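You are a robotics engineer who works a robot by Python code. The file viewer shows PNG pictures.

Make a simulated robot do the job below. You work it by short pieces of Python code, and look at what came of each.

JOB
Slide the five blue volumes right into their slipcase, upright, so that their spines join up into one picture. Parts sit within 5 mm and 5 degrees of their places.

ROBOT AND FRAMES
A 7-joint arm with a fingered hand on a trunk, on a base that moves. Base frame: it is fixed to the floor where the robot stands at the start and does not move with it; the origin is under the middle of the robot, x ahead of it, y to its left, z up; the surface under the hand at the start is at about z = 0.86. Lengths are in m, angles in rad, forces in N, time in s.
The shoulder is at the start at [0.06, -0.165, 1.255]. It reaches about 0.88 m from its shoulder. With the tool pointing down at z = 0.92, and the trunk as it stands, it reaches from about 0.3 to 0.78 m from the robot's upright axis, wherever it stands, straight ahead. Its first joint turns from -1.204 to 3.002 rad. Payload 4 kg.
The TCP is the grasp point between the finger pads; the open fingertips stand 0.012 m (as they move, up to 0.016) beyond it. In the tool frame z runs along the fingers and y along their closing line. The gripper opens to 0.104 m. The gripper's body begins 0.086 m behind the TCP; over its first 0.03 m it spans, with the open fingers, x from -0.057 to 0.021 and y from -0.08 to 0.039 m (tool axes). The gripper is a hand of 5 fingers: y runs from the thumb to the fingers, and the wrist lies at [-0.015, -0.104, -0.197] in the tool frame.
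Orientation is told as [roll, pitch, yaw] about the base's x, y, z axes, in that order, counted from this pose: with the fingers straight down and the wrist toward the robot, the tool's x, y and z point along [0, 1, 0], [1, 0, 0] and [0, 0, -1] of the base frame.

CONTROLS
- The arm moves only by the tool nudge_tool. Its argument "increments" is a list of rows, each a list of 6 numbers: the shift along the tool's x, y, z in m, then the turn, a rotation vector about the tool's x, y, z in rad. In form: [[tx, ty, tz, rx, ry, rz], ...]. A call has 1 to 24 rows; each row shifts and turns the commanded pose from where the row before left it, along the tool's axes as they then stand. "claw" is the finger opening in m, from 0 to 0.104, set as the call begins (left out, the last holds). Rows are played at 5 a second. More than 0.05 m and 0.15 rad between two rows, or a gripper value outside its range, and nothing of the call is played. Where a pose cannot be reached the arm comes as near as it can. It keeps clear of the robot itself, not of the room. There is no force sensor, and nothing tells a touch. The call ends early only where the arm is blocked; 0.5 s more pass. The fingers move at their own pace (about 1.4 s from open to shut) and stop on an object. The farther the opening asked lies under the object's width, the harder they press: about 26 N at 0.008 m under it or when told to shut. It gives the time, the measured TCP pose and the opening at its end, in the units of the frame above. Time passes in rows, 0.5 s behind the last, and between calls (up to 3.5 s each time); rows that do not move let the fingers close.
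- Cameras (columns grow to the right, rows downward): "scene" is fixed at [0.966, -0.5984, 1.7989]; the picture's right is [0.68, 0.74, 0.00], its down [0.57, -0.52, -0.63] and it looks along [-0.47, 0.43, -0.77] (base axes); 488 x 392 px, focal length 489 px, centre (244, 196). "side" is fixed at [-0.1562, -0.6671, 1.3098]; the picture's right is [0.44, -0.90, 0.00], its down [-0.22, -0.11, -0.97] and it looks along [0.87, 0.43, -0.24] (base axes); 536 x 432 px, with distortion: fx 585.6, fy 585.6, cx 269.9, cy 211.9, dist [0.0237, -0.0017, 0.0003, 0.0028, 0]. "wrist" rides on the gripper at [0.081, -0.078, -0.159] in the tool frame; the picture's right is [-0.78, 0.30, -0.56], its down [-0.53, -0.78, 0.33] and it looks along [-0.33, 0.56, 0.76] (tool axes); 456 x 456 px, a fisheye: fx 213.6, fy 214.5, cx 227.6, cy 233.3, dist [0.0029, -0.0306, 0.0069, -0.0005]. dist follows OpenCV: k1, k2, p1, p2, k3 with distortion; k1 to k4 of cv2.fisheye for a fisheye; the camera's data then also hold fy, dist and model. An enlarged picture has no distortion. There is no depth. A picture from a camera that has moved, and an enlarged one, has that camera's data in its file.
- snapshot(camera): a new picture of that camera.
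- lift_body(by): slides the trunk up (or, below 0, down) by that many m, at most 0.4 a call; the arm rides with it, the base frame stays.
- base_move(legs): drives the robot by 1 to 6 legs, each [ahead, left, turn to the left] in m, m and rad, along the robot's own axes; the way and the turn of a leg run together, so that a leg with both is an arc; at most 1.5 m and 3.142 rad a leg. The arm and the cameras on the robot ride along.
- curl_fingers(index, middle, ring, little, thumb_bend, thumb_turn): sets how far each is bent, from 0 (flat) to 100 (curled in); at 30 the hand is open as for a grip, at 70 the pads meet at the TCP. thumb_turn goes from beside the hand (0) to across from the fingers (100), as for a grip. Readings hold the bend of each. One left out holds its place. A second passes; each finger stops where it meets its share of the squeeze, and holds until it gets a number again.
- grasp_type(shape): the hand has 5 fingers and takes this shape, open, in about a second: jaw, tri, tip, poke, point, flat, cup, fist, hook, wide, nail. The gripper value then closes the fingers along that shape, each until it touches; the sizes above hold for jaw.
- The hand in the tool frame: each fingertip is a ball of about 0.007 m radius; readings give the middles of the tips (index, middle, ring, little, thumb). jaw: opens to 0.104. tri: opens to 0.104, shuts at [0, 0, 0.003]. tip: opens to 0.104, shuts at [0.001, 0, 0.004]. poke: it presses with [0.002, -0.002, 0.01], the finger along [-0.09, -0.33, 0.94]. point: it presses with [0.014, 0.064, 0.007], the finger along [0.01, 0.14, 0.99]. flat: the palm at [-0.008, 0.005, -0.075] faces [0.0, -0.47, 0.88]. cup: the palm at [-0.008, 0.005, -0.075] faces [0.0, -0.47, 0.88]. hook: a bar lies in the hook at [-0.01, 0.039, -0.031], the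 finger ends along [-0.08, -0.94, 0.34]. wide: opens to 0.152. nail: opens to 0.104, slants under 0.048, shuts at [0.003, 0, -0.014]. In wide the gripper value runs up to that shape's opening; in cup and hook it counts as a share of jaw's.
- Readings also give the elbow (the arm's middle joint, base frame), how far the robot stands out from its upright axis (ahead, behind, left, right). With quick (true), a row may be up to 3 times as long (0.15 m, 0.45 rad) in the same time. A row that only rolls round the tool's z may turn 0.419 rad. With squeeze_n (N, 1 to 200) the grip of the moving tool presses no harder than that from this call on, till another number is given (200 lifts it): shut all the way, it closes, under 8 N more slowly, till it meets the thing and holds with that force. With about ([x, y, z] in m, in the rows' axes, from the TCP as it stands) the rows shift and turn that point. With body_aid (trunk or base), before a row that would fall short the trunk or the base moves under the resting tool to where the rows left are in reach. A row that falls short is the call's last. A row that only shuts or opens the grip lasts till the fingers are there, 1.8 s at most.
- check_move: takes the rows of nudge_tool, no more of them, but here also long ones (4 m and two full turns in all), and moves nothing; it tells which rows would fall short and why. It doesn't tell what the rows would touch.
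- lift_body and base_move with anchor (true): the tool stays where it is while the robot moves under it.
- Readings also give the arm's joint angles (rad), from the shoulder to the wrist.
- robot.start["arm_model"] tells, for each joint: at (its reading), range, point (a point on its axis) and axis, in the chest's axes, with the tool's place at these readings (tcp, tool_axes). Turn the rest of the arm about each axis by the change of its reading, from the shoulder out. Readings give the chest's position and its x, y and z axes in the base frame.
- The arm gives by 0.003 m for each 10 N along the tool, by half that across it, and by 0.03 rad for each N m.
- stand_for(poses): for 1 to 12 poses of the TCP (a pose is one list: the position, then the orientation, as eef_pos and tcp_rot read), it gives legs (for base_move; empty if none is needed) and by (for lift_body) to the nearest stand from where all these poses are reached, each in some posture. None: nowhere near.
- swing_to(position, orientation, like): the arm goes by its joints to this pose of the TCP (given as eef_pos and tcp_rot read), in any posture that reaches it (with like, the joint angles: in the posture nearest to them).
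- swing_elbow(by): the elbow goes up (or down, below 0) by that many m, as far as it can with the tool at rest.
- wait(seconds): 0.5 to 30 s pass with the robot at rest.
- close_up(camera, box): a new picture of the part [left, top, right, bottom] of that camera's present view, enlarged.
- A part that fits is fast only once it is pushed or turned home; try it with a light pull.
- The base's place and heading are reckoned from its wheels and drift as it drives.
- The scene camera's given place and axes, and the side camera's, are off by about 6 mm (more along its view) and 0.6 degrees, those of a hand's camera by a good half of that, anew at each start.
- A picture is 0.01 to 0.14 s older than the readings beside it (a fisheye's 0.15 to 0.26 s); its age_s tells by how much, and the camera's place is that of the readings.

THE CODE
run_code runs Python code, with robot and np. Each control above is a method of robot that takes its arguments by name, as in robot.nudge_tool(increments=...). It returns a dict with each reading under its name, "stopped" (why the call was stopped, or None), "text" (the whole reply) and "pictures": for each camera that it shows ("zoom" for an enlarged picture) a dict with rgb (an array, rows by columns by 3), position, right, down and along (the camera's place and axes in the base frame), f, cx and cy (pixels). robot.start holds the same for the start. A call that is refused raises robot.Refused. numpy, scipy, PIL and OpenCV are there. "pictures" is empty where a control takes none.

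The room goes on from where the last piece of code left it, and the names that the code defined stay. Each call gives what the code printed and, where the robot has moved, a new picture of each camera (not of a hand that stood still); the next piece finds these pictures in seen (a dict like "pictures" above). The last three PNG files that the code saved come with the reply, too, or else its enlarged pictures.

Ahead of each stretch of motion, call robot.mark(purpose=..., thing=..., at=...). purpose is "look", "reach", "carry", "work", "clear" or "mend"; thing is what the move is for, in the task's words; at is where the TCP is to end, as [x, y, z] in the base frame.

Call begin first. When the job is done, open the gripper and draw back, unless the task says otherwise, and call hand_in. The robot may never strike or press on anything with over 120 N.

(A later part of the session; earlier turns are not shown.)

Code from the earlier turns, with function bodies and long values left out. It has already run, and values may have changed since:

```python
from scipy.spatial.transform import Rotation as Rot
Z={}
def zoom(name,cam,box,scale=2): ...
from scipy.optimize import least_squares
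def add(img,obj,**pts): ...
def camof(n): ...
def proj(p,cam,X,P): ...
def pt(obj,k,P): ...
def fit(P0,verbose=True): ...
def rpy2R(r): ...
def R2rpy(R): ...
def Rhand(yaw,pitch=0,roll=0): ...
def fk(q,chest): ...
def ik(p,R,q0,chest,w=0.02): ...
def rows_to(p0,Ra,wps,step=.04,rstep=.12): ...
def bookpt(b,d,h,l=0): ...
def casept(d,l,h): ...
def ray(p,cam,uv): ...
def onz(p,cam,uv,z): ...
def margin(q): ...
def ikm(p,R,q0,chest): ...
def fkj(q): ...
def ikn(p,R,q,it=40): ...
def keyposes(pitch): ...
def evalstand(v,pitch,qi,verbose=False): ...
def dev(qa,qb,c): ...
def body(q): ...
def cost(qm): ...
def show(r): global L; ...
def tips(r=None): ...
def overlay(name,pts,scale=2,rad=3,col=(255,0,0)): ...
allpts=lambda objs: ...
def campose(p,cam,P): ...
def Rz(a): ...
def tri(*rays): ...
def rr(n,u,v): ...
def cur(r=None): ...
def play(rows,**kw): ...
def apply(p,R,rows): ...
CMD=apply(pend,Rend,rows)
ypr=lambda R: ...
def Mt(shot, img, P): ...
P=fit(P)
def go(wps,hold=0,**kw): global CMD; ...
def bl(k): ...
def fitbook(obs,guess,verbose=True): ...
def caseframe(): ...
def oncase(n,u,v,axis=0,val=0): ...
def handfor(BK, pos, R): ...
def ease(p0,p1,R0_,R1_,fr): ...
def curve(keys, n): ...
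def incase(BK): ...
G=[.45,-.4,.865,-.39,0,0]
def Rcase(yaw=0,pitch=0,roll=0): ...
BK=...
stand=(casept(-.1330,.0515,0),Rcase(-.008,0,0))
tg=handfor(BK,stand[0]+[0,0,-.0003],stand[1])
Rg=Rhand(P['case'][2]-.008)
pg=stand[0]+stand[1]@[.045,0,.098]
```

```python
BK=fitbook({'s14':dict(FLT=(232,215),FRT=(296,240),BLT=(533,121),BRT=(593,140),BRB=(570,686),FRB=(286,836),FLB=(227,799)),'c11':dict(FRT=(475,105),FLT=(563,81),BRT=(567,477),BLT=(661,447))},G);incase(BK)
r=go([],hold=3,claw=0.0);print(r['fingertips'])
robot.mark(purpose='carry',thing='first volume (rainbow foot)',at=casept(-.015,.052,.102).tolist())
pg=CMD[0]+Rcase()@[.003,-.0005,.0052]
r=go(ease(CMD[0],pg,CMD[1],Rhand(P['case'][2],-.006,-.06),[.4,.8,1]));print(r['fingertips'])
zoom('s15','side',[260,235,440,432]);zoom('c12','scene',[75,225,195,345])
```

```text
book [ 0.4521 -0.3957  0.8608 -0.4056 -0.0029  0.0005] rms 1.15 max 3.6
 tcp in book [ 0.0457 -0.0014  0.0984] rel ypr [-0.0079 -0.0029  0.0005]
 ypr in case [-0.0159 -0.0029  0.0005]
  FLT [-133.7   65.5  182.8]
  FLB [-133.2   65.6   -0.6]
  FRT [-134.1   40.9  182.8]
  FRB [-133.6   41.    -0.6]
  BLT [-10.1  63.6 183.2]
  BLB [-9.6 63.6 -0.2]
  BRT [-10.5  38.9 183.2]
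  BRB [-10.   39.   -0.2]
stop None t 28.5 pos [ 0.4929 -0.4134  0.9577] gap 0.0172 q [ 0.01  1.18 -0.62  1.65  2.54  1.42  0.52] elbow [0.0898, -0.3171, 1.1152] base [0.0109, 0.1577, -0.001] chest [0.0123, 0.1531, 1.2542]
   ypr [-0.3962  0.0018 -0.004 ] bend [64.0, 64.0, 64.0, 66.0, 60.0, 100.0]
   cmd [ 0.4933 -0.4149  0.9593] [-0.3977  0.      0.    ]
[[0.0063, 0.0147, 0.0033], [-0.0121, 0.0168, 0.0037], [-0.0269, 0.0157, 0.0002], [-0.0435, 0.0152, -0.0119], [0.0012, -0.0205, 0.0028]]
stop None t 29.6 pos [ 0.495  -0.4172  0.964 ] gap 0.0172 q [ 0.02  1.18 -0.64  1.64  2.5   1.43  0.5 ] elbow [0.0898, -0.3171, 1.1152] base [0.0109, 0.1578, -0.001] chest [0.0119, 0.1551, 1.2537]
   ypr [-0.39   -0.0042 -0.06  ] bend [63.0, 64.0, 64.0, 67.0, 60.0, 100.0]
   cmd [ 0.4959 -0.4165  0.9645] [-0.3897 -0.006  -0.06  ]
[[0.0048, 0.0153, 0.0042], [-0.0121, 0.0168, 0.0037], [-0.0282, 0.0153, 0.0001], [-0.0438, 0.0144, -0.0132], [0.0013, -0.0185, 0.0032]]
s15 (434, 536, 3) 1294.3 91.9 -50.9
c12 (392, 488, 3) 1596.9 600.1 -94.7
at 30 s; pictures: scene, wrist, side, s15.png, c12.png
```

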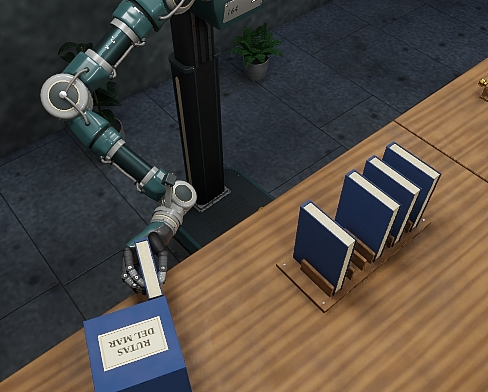

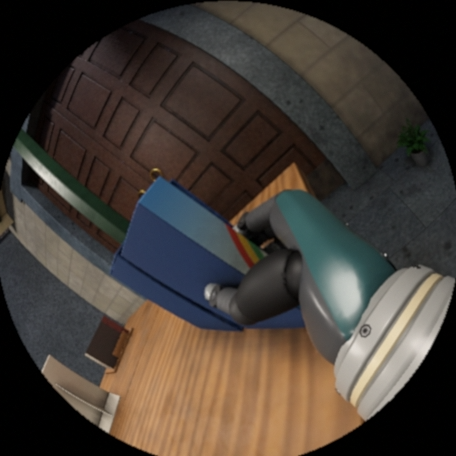

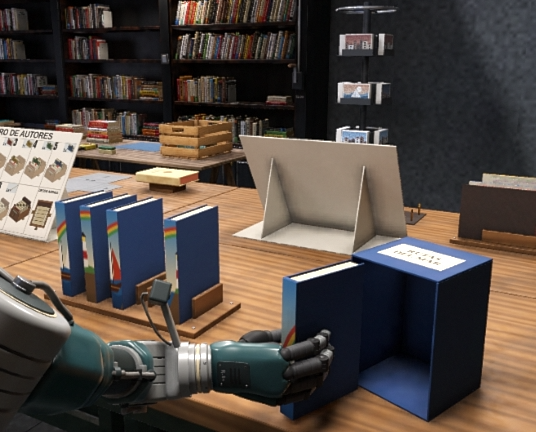

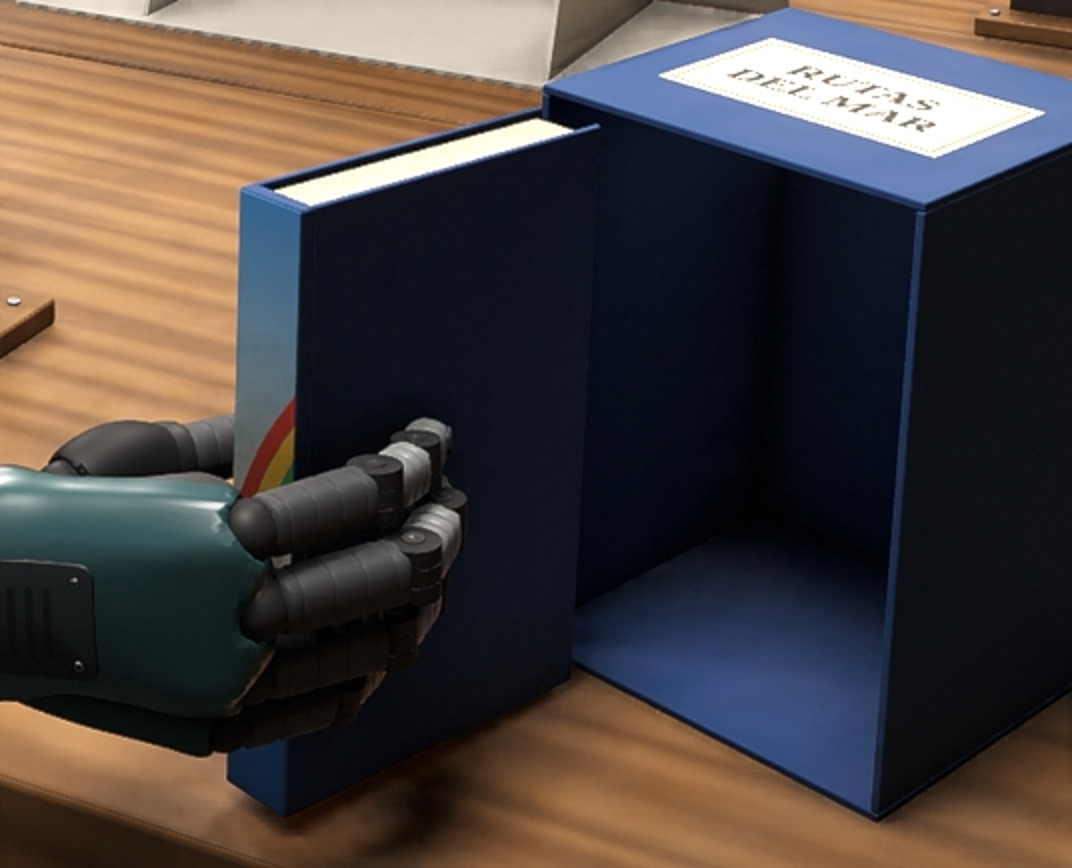

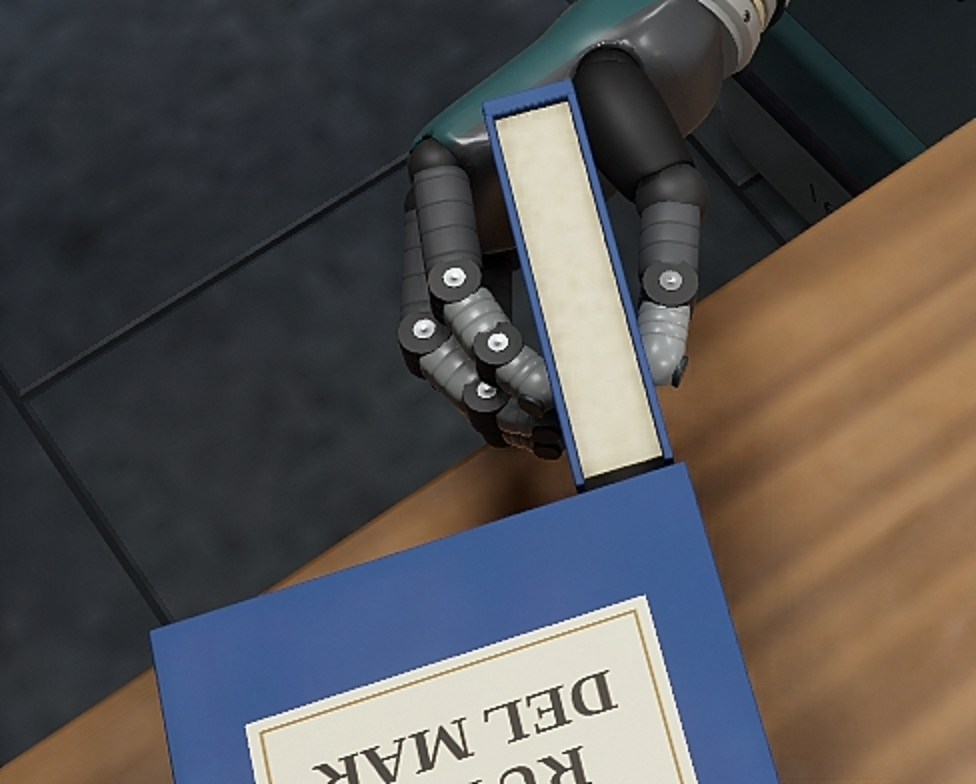

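```python
BK=fitbook({'s15':dict(FLT=(240,188),FRT=(303,211),BLT=(541,108),BRT=(599,125),BRB=(570,679),FRB=(285,818),FLB=(227,780)),'c12':dict(FRT=(483,103),FLT=(571,79),BRT=(578,487),BLT=(672,458))},G);incase(BK)
```

```text
book [ 0.4517 -0.3956  0.8672 -0.4081  0.0274 -0.0131] rms 1.19 max 2.8
 tcp in book [ 0.0462 -0.003   0.0986] rel ypr [-0.0164  0.0345  0.0469]
 ypr in case [-0.0185  0.0274 -0.0131]
  FLT [-128.5   67.8  189. ]
  FLB [-133.6   65.5    5.7]
  FRT [-129.    43.2  189.3]
  FRB [-134.    40.9    6. ]
  BLT [ -5.   65.5 185.6]
  BLB [-10.   63.2   2.3]
  BRT [ -5.4  40.9 185.9]
  BRB [-10.5  38.6   2.6]
at 30 s; pictures: none, as the robot has not moved
```

```python
tg=handfor(BK,casept(-.1236-.003,.0512,.0037),Rcase(0,-.002,0))
r=go(ease(CMD[0],tg[0],CMD[1],tg[1],[.55,1]))
zoom('s16','side',[260,235,440,432]);zoom('c13','scene',[75,225,195,345])
```

```text
stop None t 30.4 pos [ 0.499  -0.4207  0.9643] gap 0.0172 q [ 0.02  1.18 -0.63  1.61  2.48  1.4   0.55] elbow [0.0915, -0.3161, 1.1086] base [0.0109, 0.1577, -0.001] chest [0.012, 0.155, 1.2537]
   ypr [-0.3728 -0.0322 -0.044 ] bend [63.0, 64.0, 65.0, 67.0, 60.0, 100.0]
   cmd [ 0.499  -0.4204  0.9638] [-0.3716 -0.0356 -0.0475]
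s16 (434, 536, 3) 1294.3 91.9 -50.9
c13 (392, 488, 3) 1596.9 600.1 -94.7
at 30 s; pictures: scene, wrist, side, s16.png, c13.png
```

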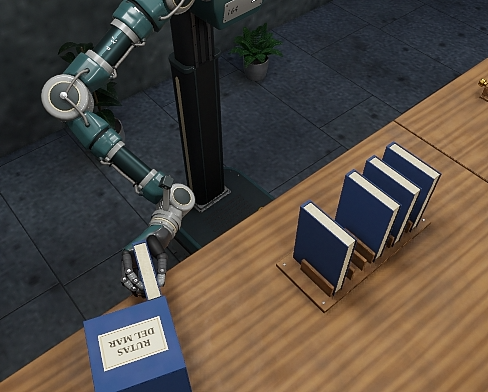

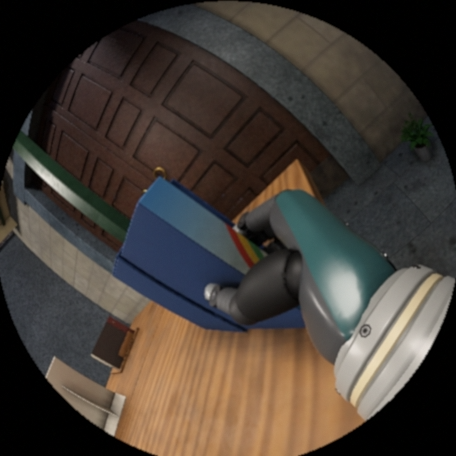

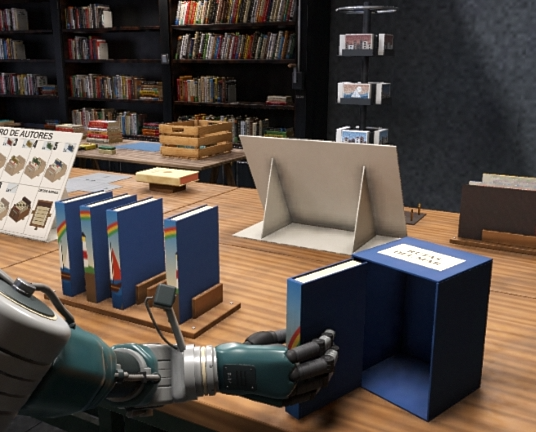

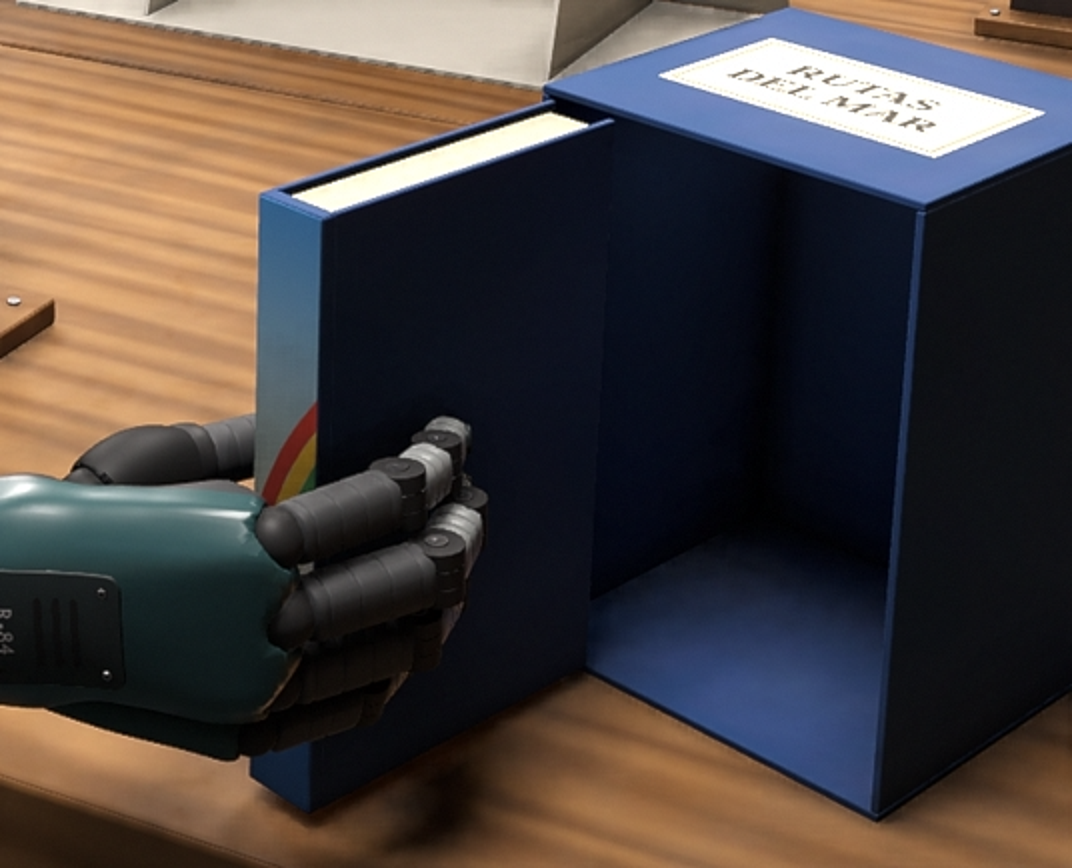

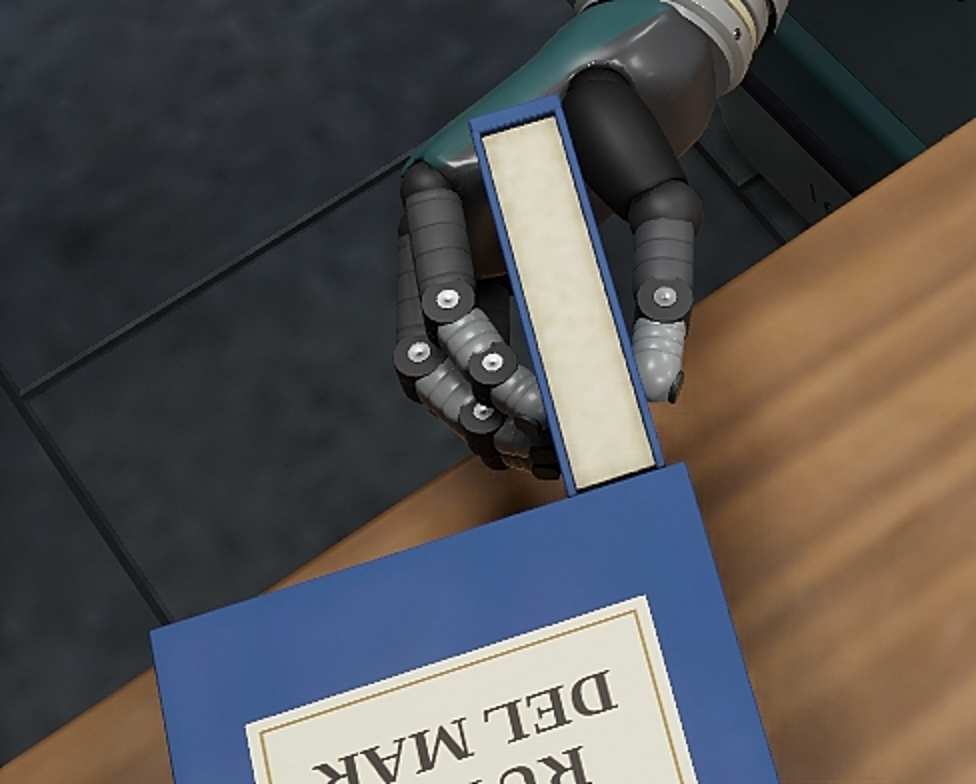

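```python
BK=fitbook({'s16':dict(FLT=(260,194),FRT=(325,218),BLT=(553,101),BRT=(613,120),BRB=(585,668),FRB=(308,814),FLB=(250,775)),'c13':dict(FRT=(470,121),FLT=(557,96),BRT=(568,498),BLT=(664,467))},G);incase(BK)
```

```text
book [ 0.4583 -0.4     0.8658 -0.3919  0.0026  0.0054] rms 1.25 max 3.4
 tcp in book [ 0.0452 -0.0028  0.0981] rel ypr [-0.0184  0.0391  0.0522]
 ypr in case [-0.0022  0.0026  0.0054]
  FLT [-125.6   63.   187.9]
  FLB [-126.    64.     4.5]
  FRT [-125.6   38.4  187.8]
  FRB [-126.1   39.4    4.4]
  BLT [ -1.9  62.7 187.6]
  BLB [-2.4 63.7  4.2]
  BRT [ -2.   38.1 187.5]
  BRB [-2.4 39.1  4.1]
at 30 s; pictures: none, as the robot has not moved
```

```python
robot.mark(purpose='carry',thing='first volume into the slipcase',at=casept(-.014,.049,.1).tolist())
a=handfor(BK,casept(-.1236+.006,.0514,.0039),Rcase(0,.001,.002))
b=handfor(BK,casept(-.1236+.05,.0522,.0035),Rcase(0,0,0))
e=handfor(BK,casept(-.1236+.0645,.0524,.0023),Rcase(0,0,0))
r=go([(a[0],a[1],.005),(b[0],b[1],.011),(e[0],e[1],.008)])
zoom('s17','side',[300,235,480,432]);zoom('c14','scene',[75,245,195,365])
```

```text
stop None t 32.3 pos [ 0.5629 -0.4456  0.9624] gap 0.0168 q [ 0.24  1.04 -0.66  1.35  2.42  1.22  0.48] elbow [0.1294, -0.2912, 1.083] base [0.0109, 0.1577, -0.001] chest [0.0105, 0.1538, 1.2549]
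   ypr [-0.3724 -0.0392 -0.046 ] bend [63.0, 64.0, 65.0, 67.0, 60.0, 100.0]
   cmd [ 0.5612 -0.4445  0.9617] [-0.3693 -0.0381 -0.053 ]
s17 (434, 536, 3) 1294.8 4.1 -50.9
c14 (392, 488, 3) 1596.9 600.1 -160.1
at 32 s; pictures: scene, wrist, side, s17.png, c14.png
```

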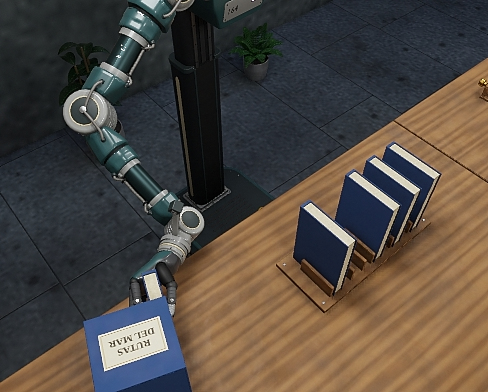

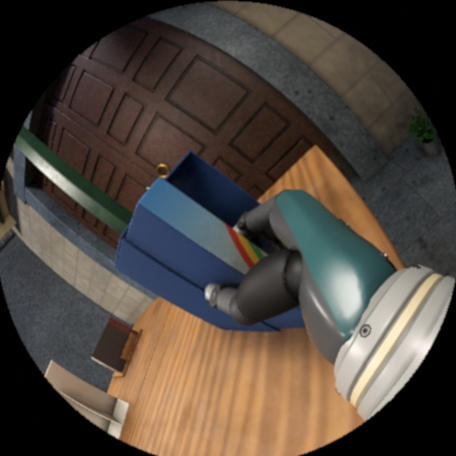

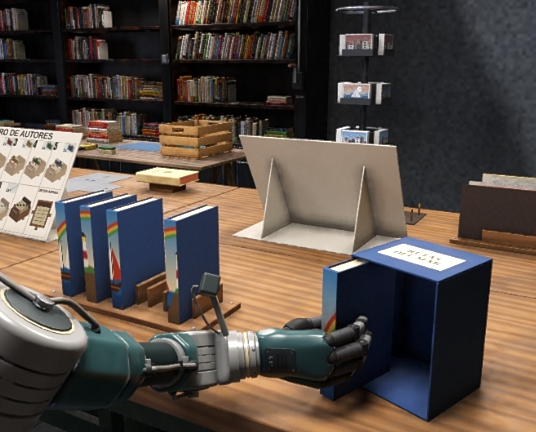

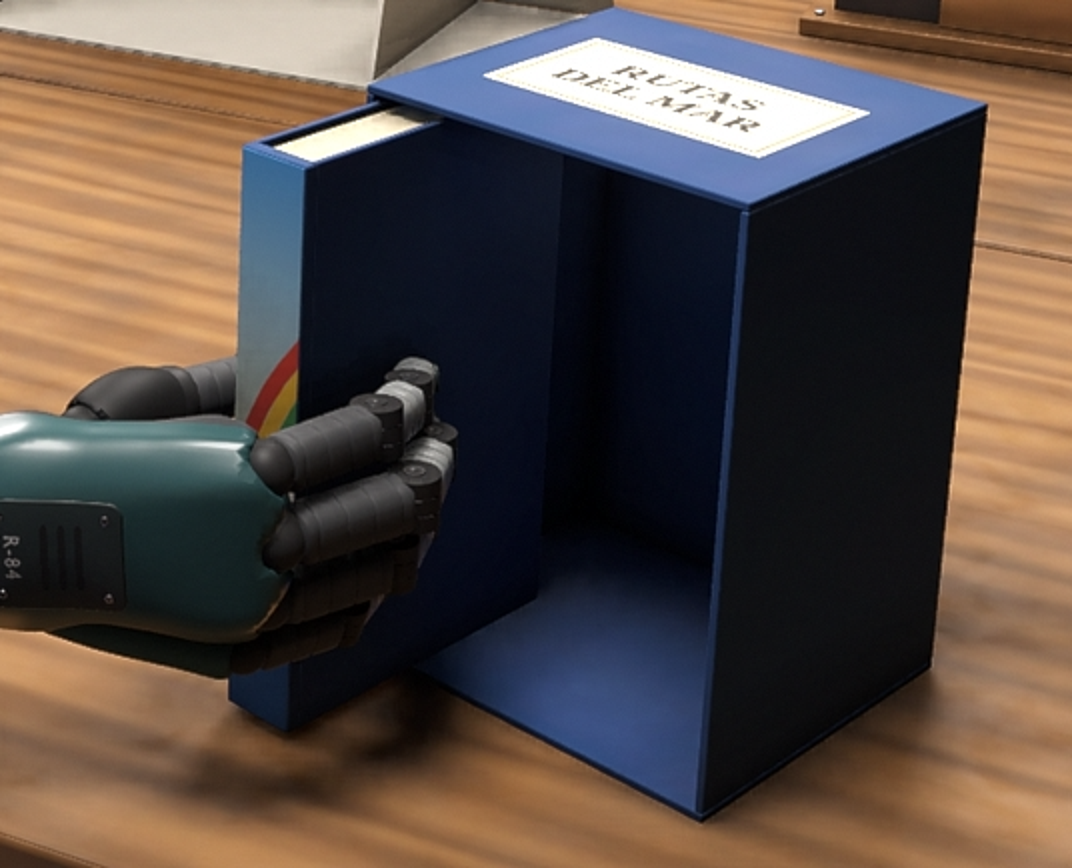

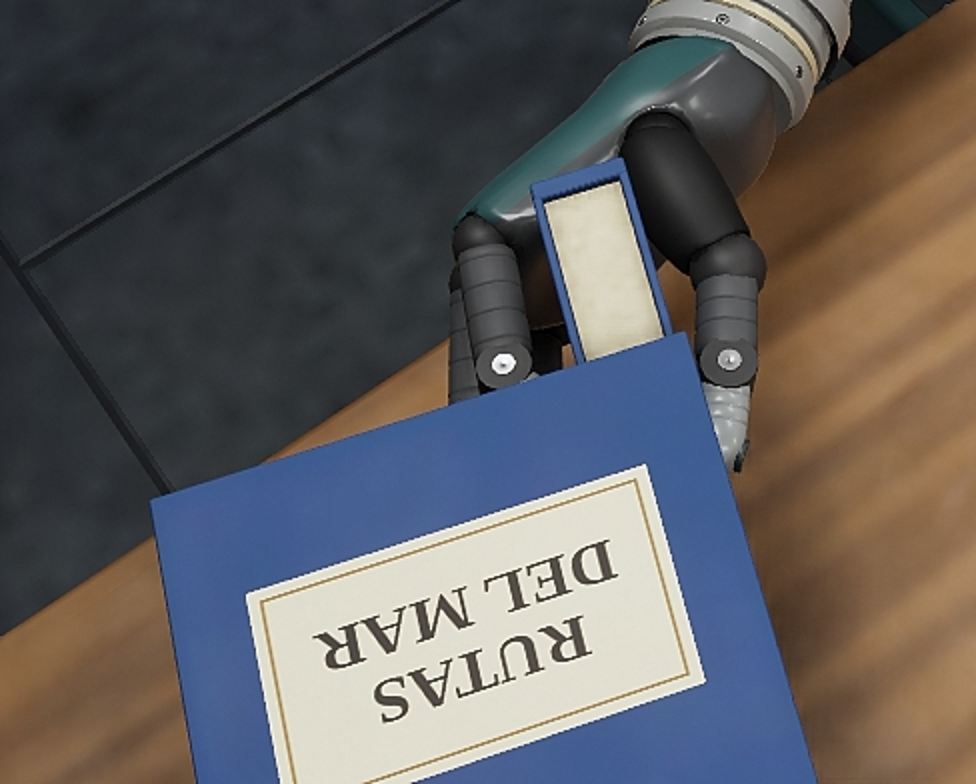

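```python
BK=fitbook({'s17':dict(FLT=(243,146),FRT=(308,167),BRB=(538,595),FRB=(287,733),FLB=(229,698)),'c14':dict(FRT=(530,185),FLT=(622,157))},G);incase(BK)
def go2(pre,wps,hold=0,**kw):
    global CMD
    rows=[[0]*6]*pre+rows_to(CMD[0],CMD[1],wps)+[[0]*6]*hold
    r=play(rows,**kw)
    if r['stopped']: print(r['text']);CMD=cur(r)
    else: CMD=apply(CMD[0],CMD[1],rows)
    print('   cmd',CMD[0].round(4),ypr(CMD[1]).round(4))
    return r
def cl(p): o,Rc=caseframe();return Rc.T@(p-o)
RH=Rhand(P['case'][2])
robot.mark(purpose='work',thing='push first volume home',at=casept(-.009,.0525,.08).tolist())
l0=cl(CMD[0])[1]
r=go2(1,[(casept(-.05,.051,.092),RH,.019),(casept(-.079,.0525,.085),RH,.016)],claw=.04)
zoom('s18','side',[300,235,480,432]);zoom('c15','scene',[75,245,195,365])
```

```text
book [ 0.5218 -0.4242  0.8639 -0.3936 -0.0065  0.003 ] rms 1.19 max 3.3
 tcp in book [ 0.0448 -0.0033  0.0976] rel ypr [-0.0227  0.0328  0.0551]
 ypr in case [-0.0039 -0.0065  0.003 ]
  FLT [-59.2  65.1 186. ]
  FLB [-58.   65.7   2.6]
  FRT [-59.3  40.5 185.9]
  FRB [-58.1  41.    2.5]
  BLT [ 64.4  64.6 186.8]
  BLB [65.6 65.2  3.4]
  BRT [ 64.3  40.  186.7]
  BRB [65.5 40.6  3.3]
stop None t 34.8 pos [ 0.5024 -0.4188  0.9466] gap 0.0377 q [ 0.03  1.13 -0.62  1.58  2.5   1.37  0.52] elbow [0.0921, -0.3075, 1.0978] base [0.0109, 0.1577, -0.001] chest [0.0115, 0.1554, 1.2562]
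   ypr [-0.3902  0.0038  0.001 ] bend [55.0, 55.0, 55.0, 55.0, 55.0, 100.0]
   cmd [ 0.5021 -0.4171  0.9463] [-0.3897  0.      0.    ]
s18 (434, 536, 3) 1294.8 4.1 -50.9
c15 (392, 488, 3) 1596.9 600.1 -160.1
at 35 s; pictures: scene, wrist, side, s18.png, c15.png
```

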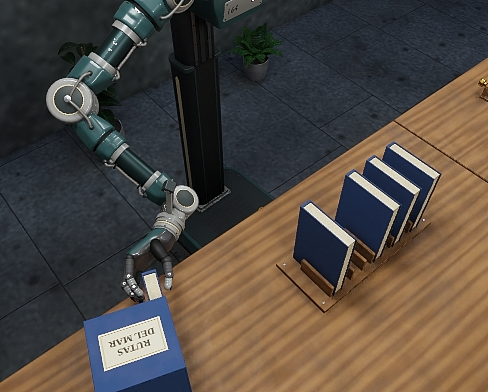

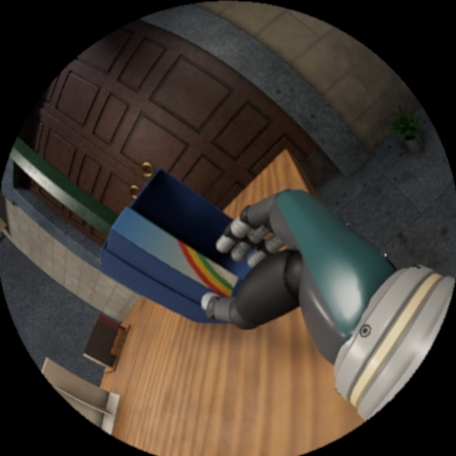

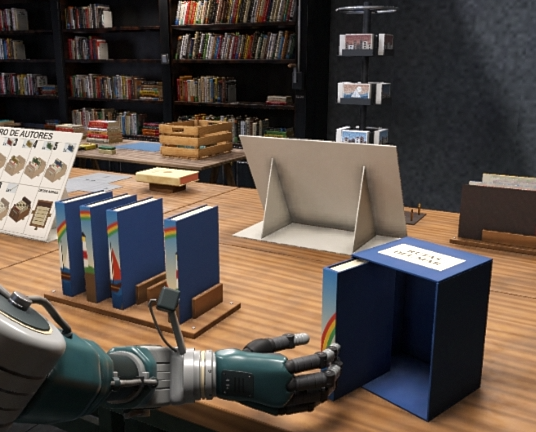

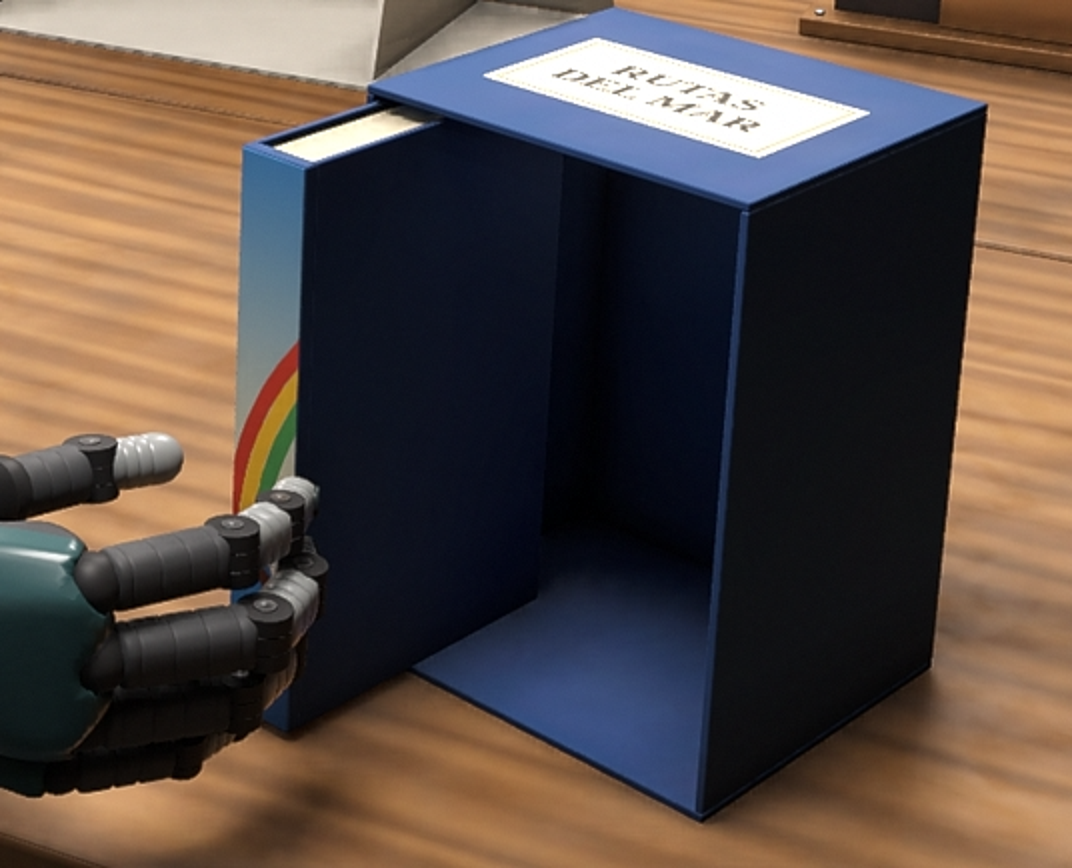

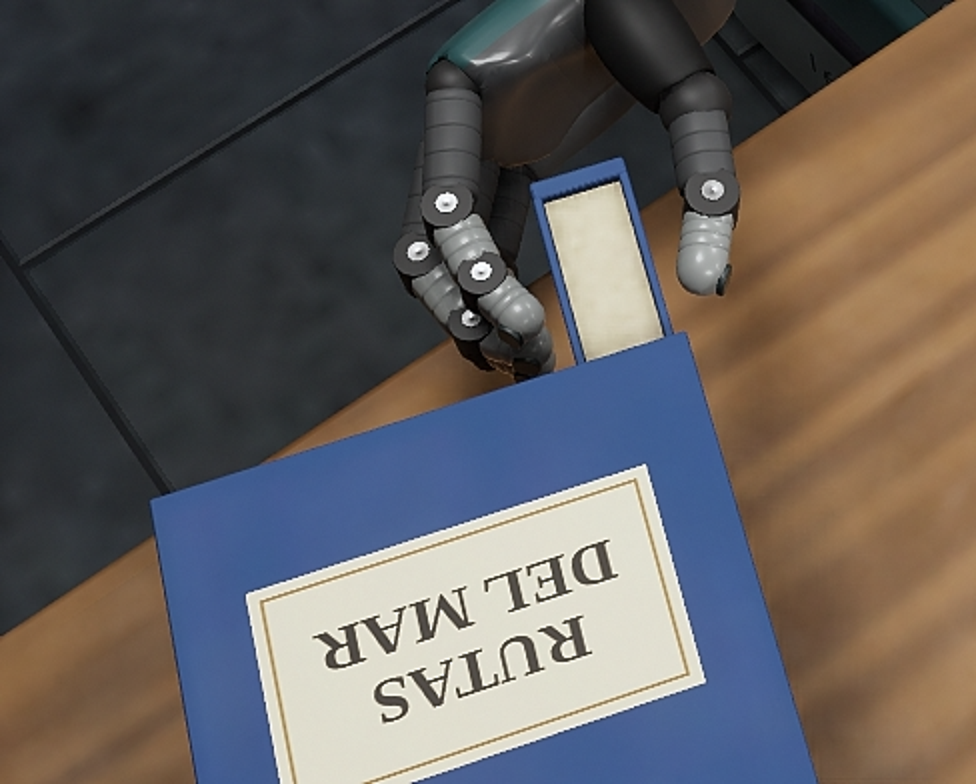

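```python
r=go([(casept(-.074,.052,.078),RH,.003),(casept(-.066,.052,.078),RH,.008),(casept(-.018,.052,.078),RH,.0125),(casept(-.0095,.052,.078),RH,.0045)],claw=.002);print(r['fingertips'])
zoom('s19','side',[320,235,500,432]);zoom('w10','wrist',[110,170,290,350])
```

```text
stop None t 37.2 pos [ 0.5666 -0.4442  0.9388] gap 0.0 q [ 0.26  0.99 -0.65  1.31  2.46  1.19  0.46] elbow [0.1338, -0.2809, 1.0707] base [0.0109, 0.1577, -0.001] chest [0.0111, 0.1551, 1.2562]
   ypr [-0.3902  0.0048 -0.    ] bend [73.0, 72.0, 71.0, 71.0, 83.0, 100.0]
   cmd [ 0.5662 -0.444   0.9393] [-0.3897  0.      0.    ]
[[0.0061, 0.0002, 0.0008], [-0.011, 0.0008, 0.0015], [-0.0283, 0.0015, 0.0003], [-0.0432, 0.0049, -0.0113], [-0.0011, 0.0144, -0.0068]]
s19 (434, 536, 3) 1294.8 -39.6 -50.8
w10 (456, 456, 3) 437.9 308.0 150.4
at 37 s; pictures: scene, wrist, side, s19.png, w10.png
```

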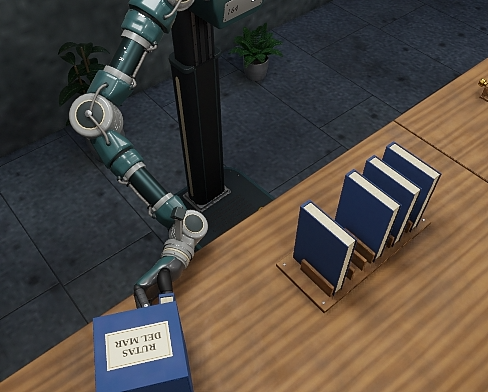

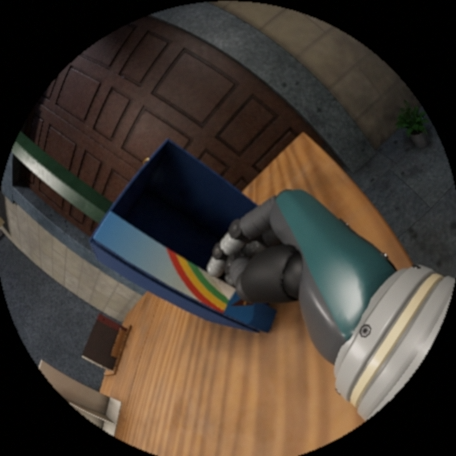

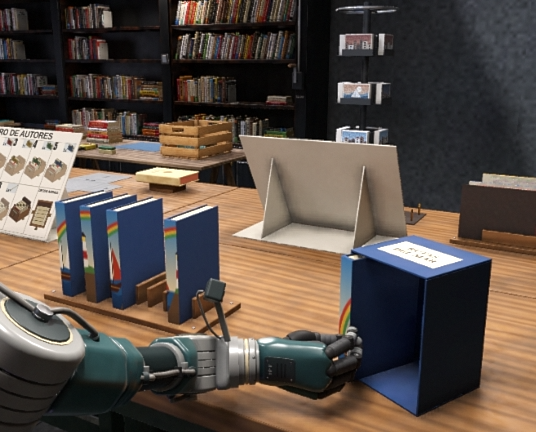

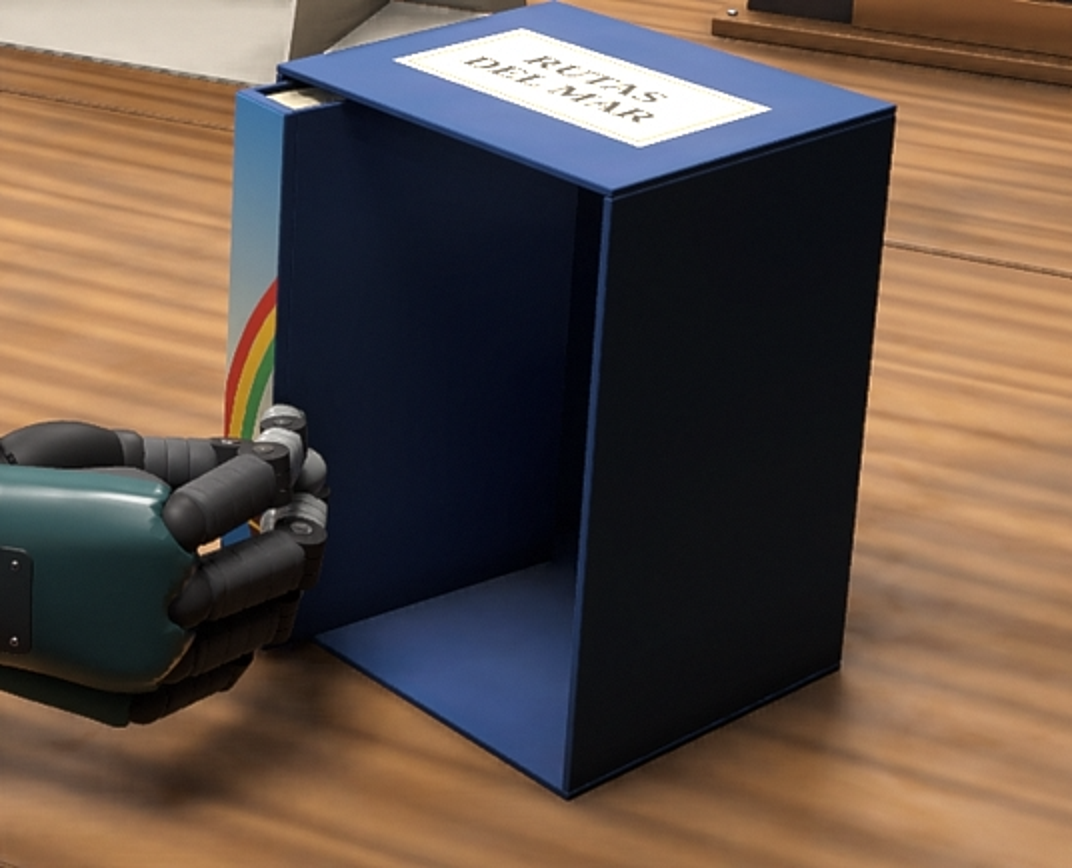

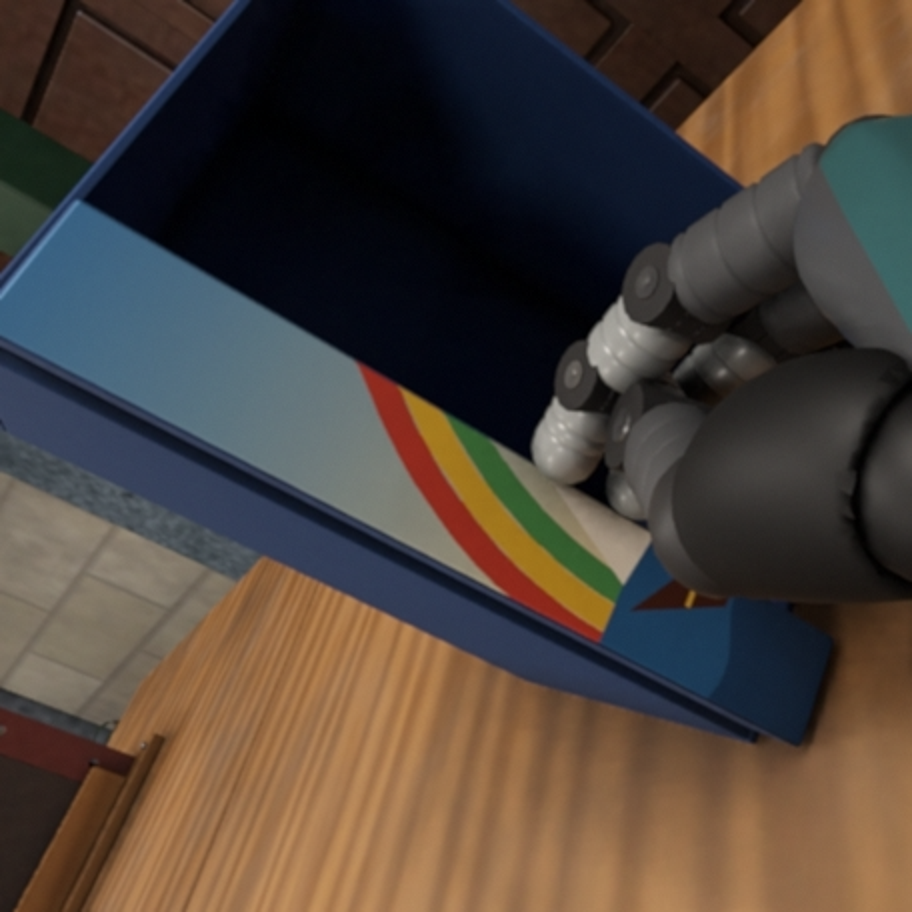

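```python
zoom('c16','scene',[75,265,205,392])
case0=P['case'].copy()
def fitcase(obs,setit=True):
    def res(v):
        Q=dict(P);Q['case']=v
        return np.concatenate([proj(Z[n],camof(n),pt('label' if len(k)==2 else 'case',k,Q),P)*2-uv for n,d in obs.items() for k,uv in d.items()])
    s=least_squares(res,P['case'],x_scale=.01,loss='soft_l1',f_scale=2)
    ctr=lambda v:np.array([v[0],v[1],0])+Rz(v[2])@[.0645,0,0]
    print('case',s.x.round(4),'rms',np.sqrt((s.fun**2).mean()).round(2),'centre moved (start frame, mm)',(1000*Rz(case0[2]).T@(ctr(s.x)-ctr(case0))).round(1),'turn deg',np.degrees(s.x[2]-case0[2]).round(2))
    if setit: P['case']=s.x
fitcase({'s19':dict(FLT=(277,67),FRT=(611,189),BRT=(897,105),FRB=(569,799),BRB=(840,669),FL=(394,61),FR=(640,146),BR=(772,108),BL=(520,28))})
```

```text
c16 (392, 488, 3) 1508.9 565.0 -213.0
case [ 0.5678 -0.4845 -0.5053] rms 1.08 centre moved (start frame, mm) [6.9 7.6 0. ] turn deg -6.63
at 37 s; pictures: c16.png
```

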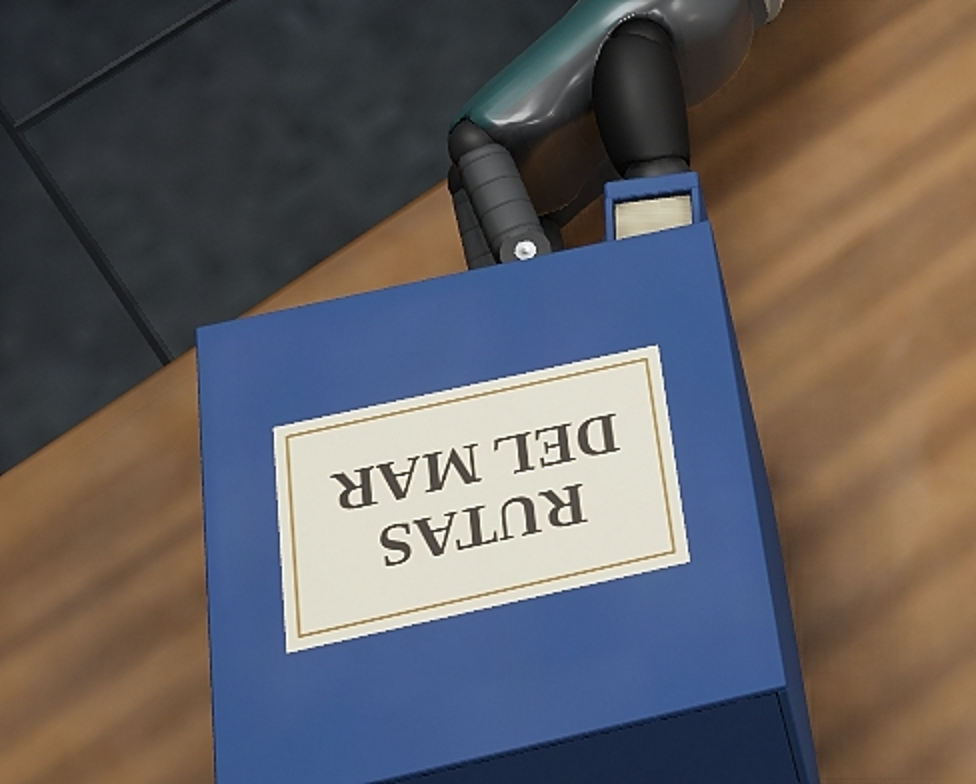

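```python
fitcase({'s19':dict(FLT=(277,67),FRT=(611,189),BRT=(897,105),FRB=(569,799),BRB=(840,669),FL=(394,61),FR=(640,146),BR=(772,108),BL=(520,28)),'c16':dict(FRT=(196,328),FLT=(708,221),BLT=(784,687),FL=(658,345),FR=(274,428),BR=(287,653),BL=(690,561))})
BK=fitbook({'s19':dict(FLT=(237,91),FRT=(286,112),BRB=(553,559)),'c16':dict(FRT=(605,182),FLT=(697,171))},[.57,-.44,.864,-.5,0,0]);incase(BK)
print([(1000*cl(t)).round(1) for t in tips()])
print([oncase('s19',u,v,2,.0025).round(4) for u,v in[(314,635),(553,559)]])
```

```text
case [ 0.5679 -0.4845 -0.5091] rms 1.08 centre moved (start frame, mm) [7.  7.5 0. ] turn deg -6.84
book [ 0.5764 -0.4294  0.8643 -0.5891 -0.0005 -0.0115] rms 0.8 max 1.8
 tcp in book [-0.0003 -0.0186  0.0748] rel ypr [-0.1994 -0.0005 -0.0115]
 ypr in case [-0.08   -0.0005 -0.0115]
  FLT [-18.4  66.6 186.2]
  FLB [-18.5  64.5   2.8]
  FRT [-20.3  42.1 186.5]
  FRB [-20.4  39.9   3.1]
  BLT [104.9  56.7 186.3]
  BLB [104.8  54.6   2.9]
  BRT [102.9  32.2 186.6]
  BRB [102.8  30.1   3.2]
[array([-19.9,  34.4,  83.6]), array([-19.2,  33.9,  66.4]), array([-20.4,  33.1,  49.2]), array([-31.6,  28.3,  34.3]), array([-25.8,  19.4,  76.4])]
[array([0.0001, 0.0403, 0.0025]), array([0.1038, 0.0309, 0.0025])]
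at 37 s; pictures: none, as the robot has not moved
```

```python
Rb=Rhand(-.589)
bp=lambda d,l,h:BK[0]+Rz(-.589)@[d,l,h]
robot.mark(purpose='mend',thing='square the first volume in the slipcase',at=bp(.005,0,.08).tolist())
print(robot.check_move(increments=rows_to(*CMD,[(bp(-.02,-.015,.077),CMD[1]),(bp(-.02,0,.08),Rb),(bp(.005,0,.08),Rb),(casept(-.01,-.053,.08),Rhand(-.51))],step=1,rstep=1))['text'])
r=go([(bp(-.02,-.018,.076),Rhand(-.43),.011)])
r=go([(bp(-.02,0,.08),Rb,.0045)],claw=.042)
print(r['fingertips'])
zoom('s20','side',[320,235,500,432]);zoom('c17','scene',[75,265,205,392])
```

```text
every row is in reach
fingertips at the last pose, as now bent (base frame): [[0.535, -0.527, 0.947], [0.534, -0.527, 0.929], [0.533, -0.528, 0.913], [0.521, -0.524, 0.898], [0.52, -0.536, 0.94]]
stop None t 38.1 pos [ 0.5507 -0.4338  0.9407] gap 0.0 q [ 0.21  1.   -0.63  1.38  2.47  1.28  0.45] elbow [0.1271, -0.2838, 1.0683] base [0.0109, 0.1577, -0.001] chest [0.0112, 0.1552, 1.2562]
   ypr [-0.4292 -0.0002 -0.    ] bend [72.0, 72.0, 71.0, 71.0, 80.0, 100.0]
   cmd [ 0.5497 -0.4333  0.9403] [-0.43  0.    0.  ]
stop None t 39.5 pos [ 0.5601 -0.4174  0.9444] gap 0.042 q [ 0.32  0.88 -0.65  1.33  2.48  1.44  0.34] elbow [0.1575, -0.2614, 1.0489] base [0.0109, 0.1577, -0.001] chest [0.0117, 0.1547, 1.2556]
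   ypr [-0.5902  0.0008  0.    ] bend [54.0, 54.0, 54.0, 54.0, 53.0, 100.0]
   cmd [ 0.5597 -0.4183  0.9443] [-0.589  0.     0.   ]
[[0.0062, 0.0279, 0.0041], [-0.0112, 0.0279, 0.0044], [-0.0272, 0.028, 0.0007], [-0.042, 0.0293, -0.0118], [0.0002, -0.0295, 0.0029]]
s20 (434, 536, 3) 1294.8 -39.6 -50.8
c17 (392, 488, 3) 1508.9 565.0 -213.0
at 40 s; pictures: scene, wrist, side, s20.png, c17.png
```

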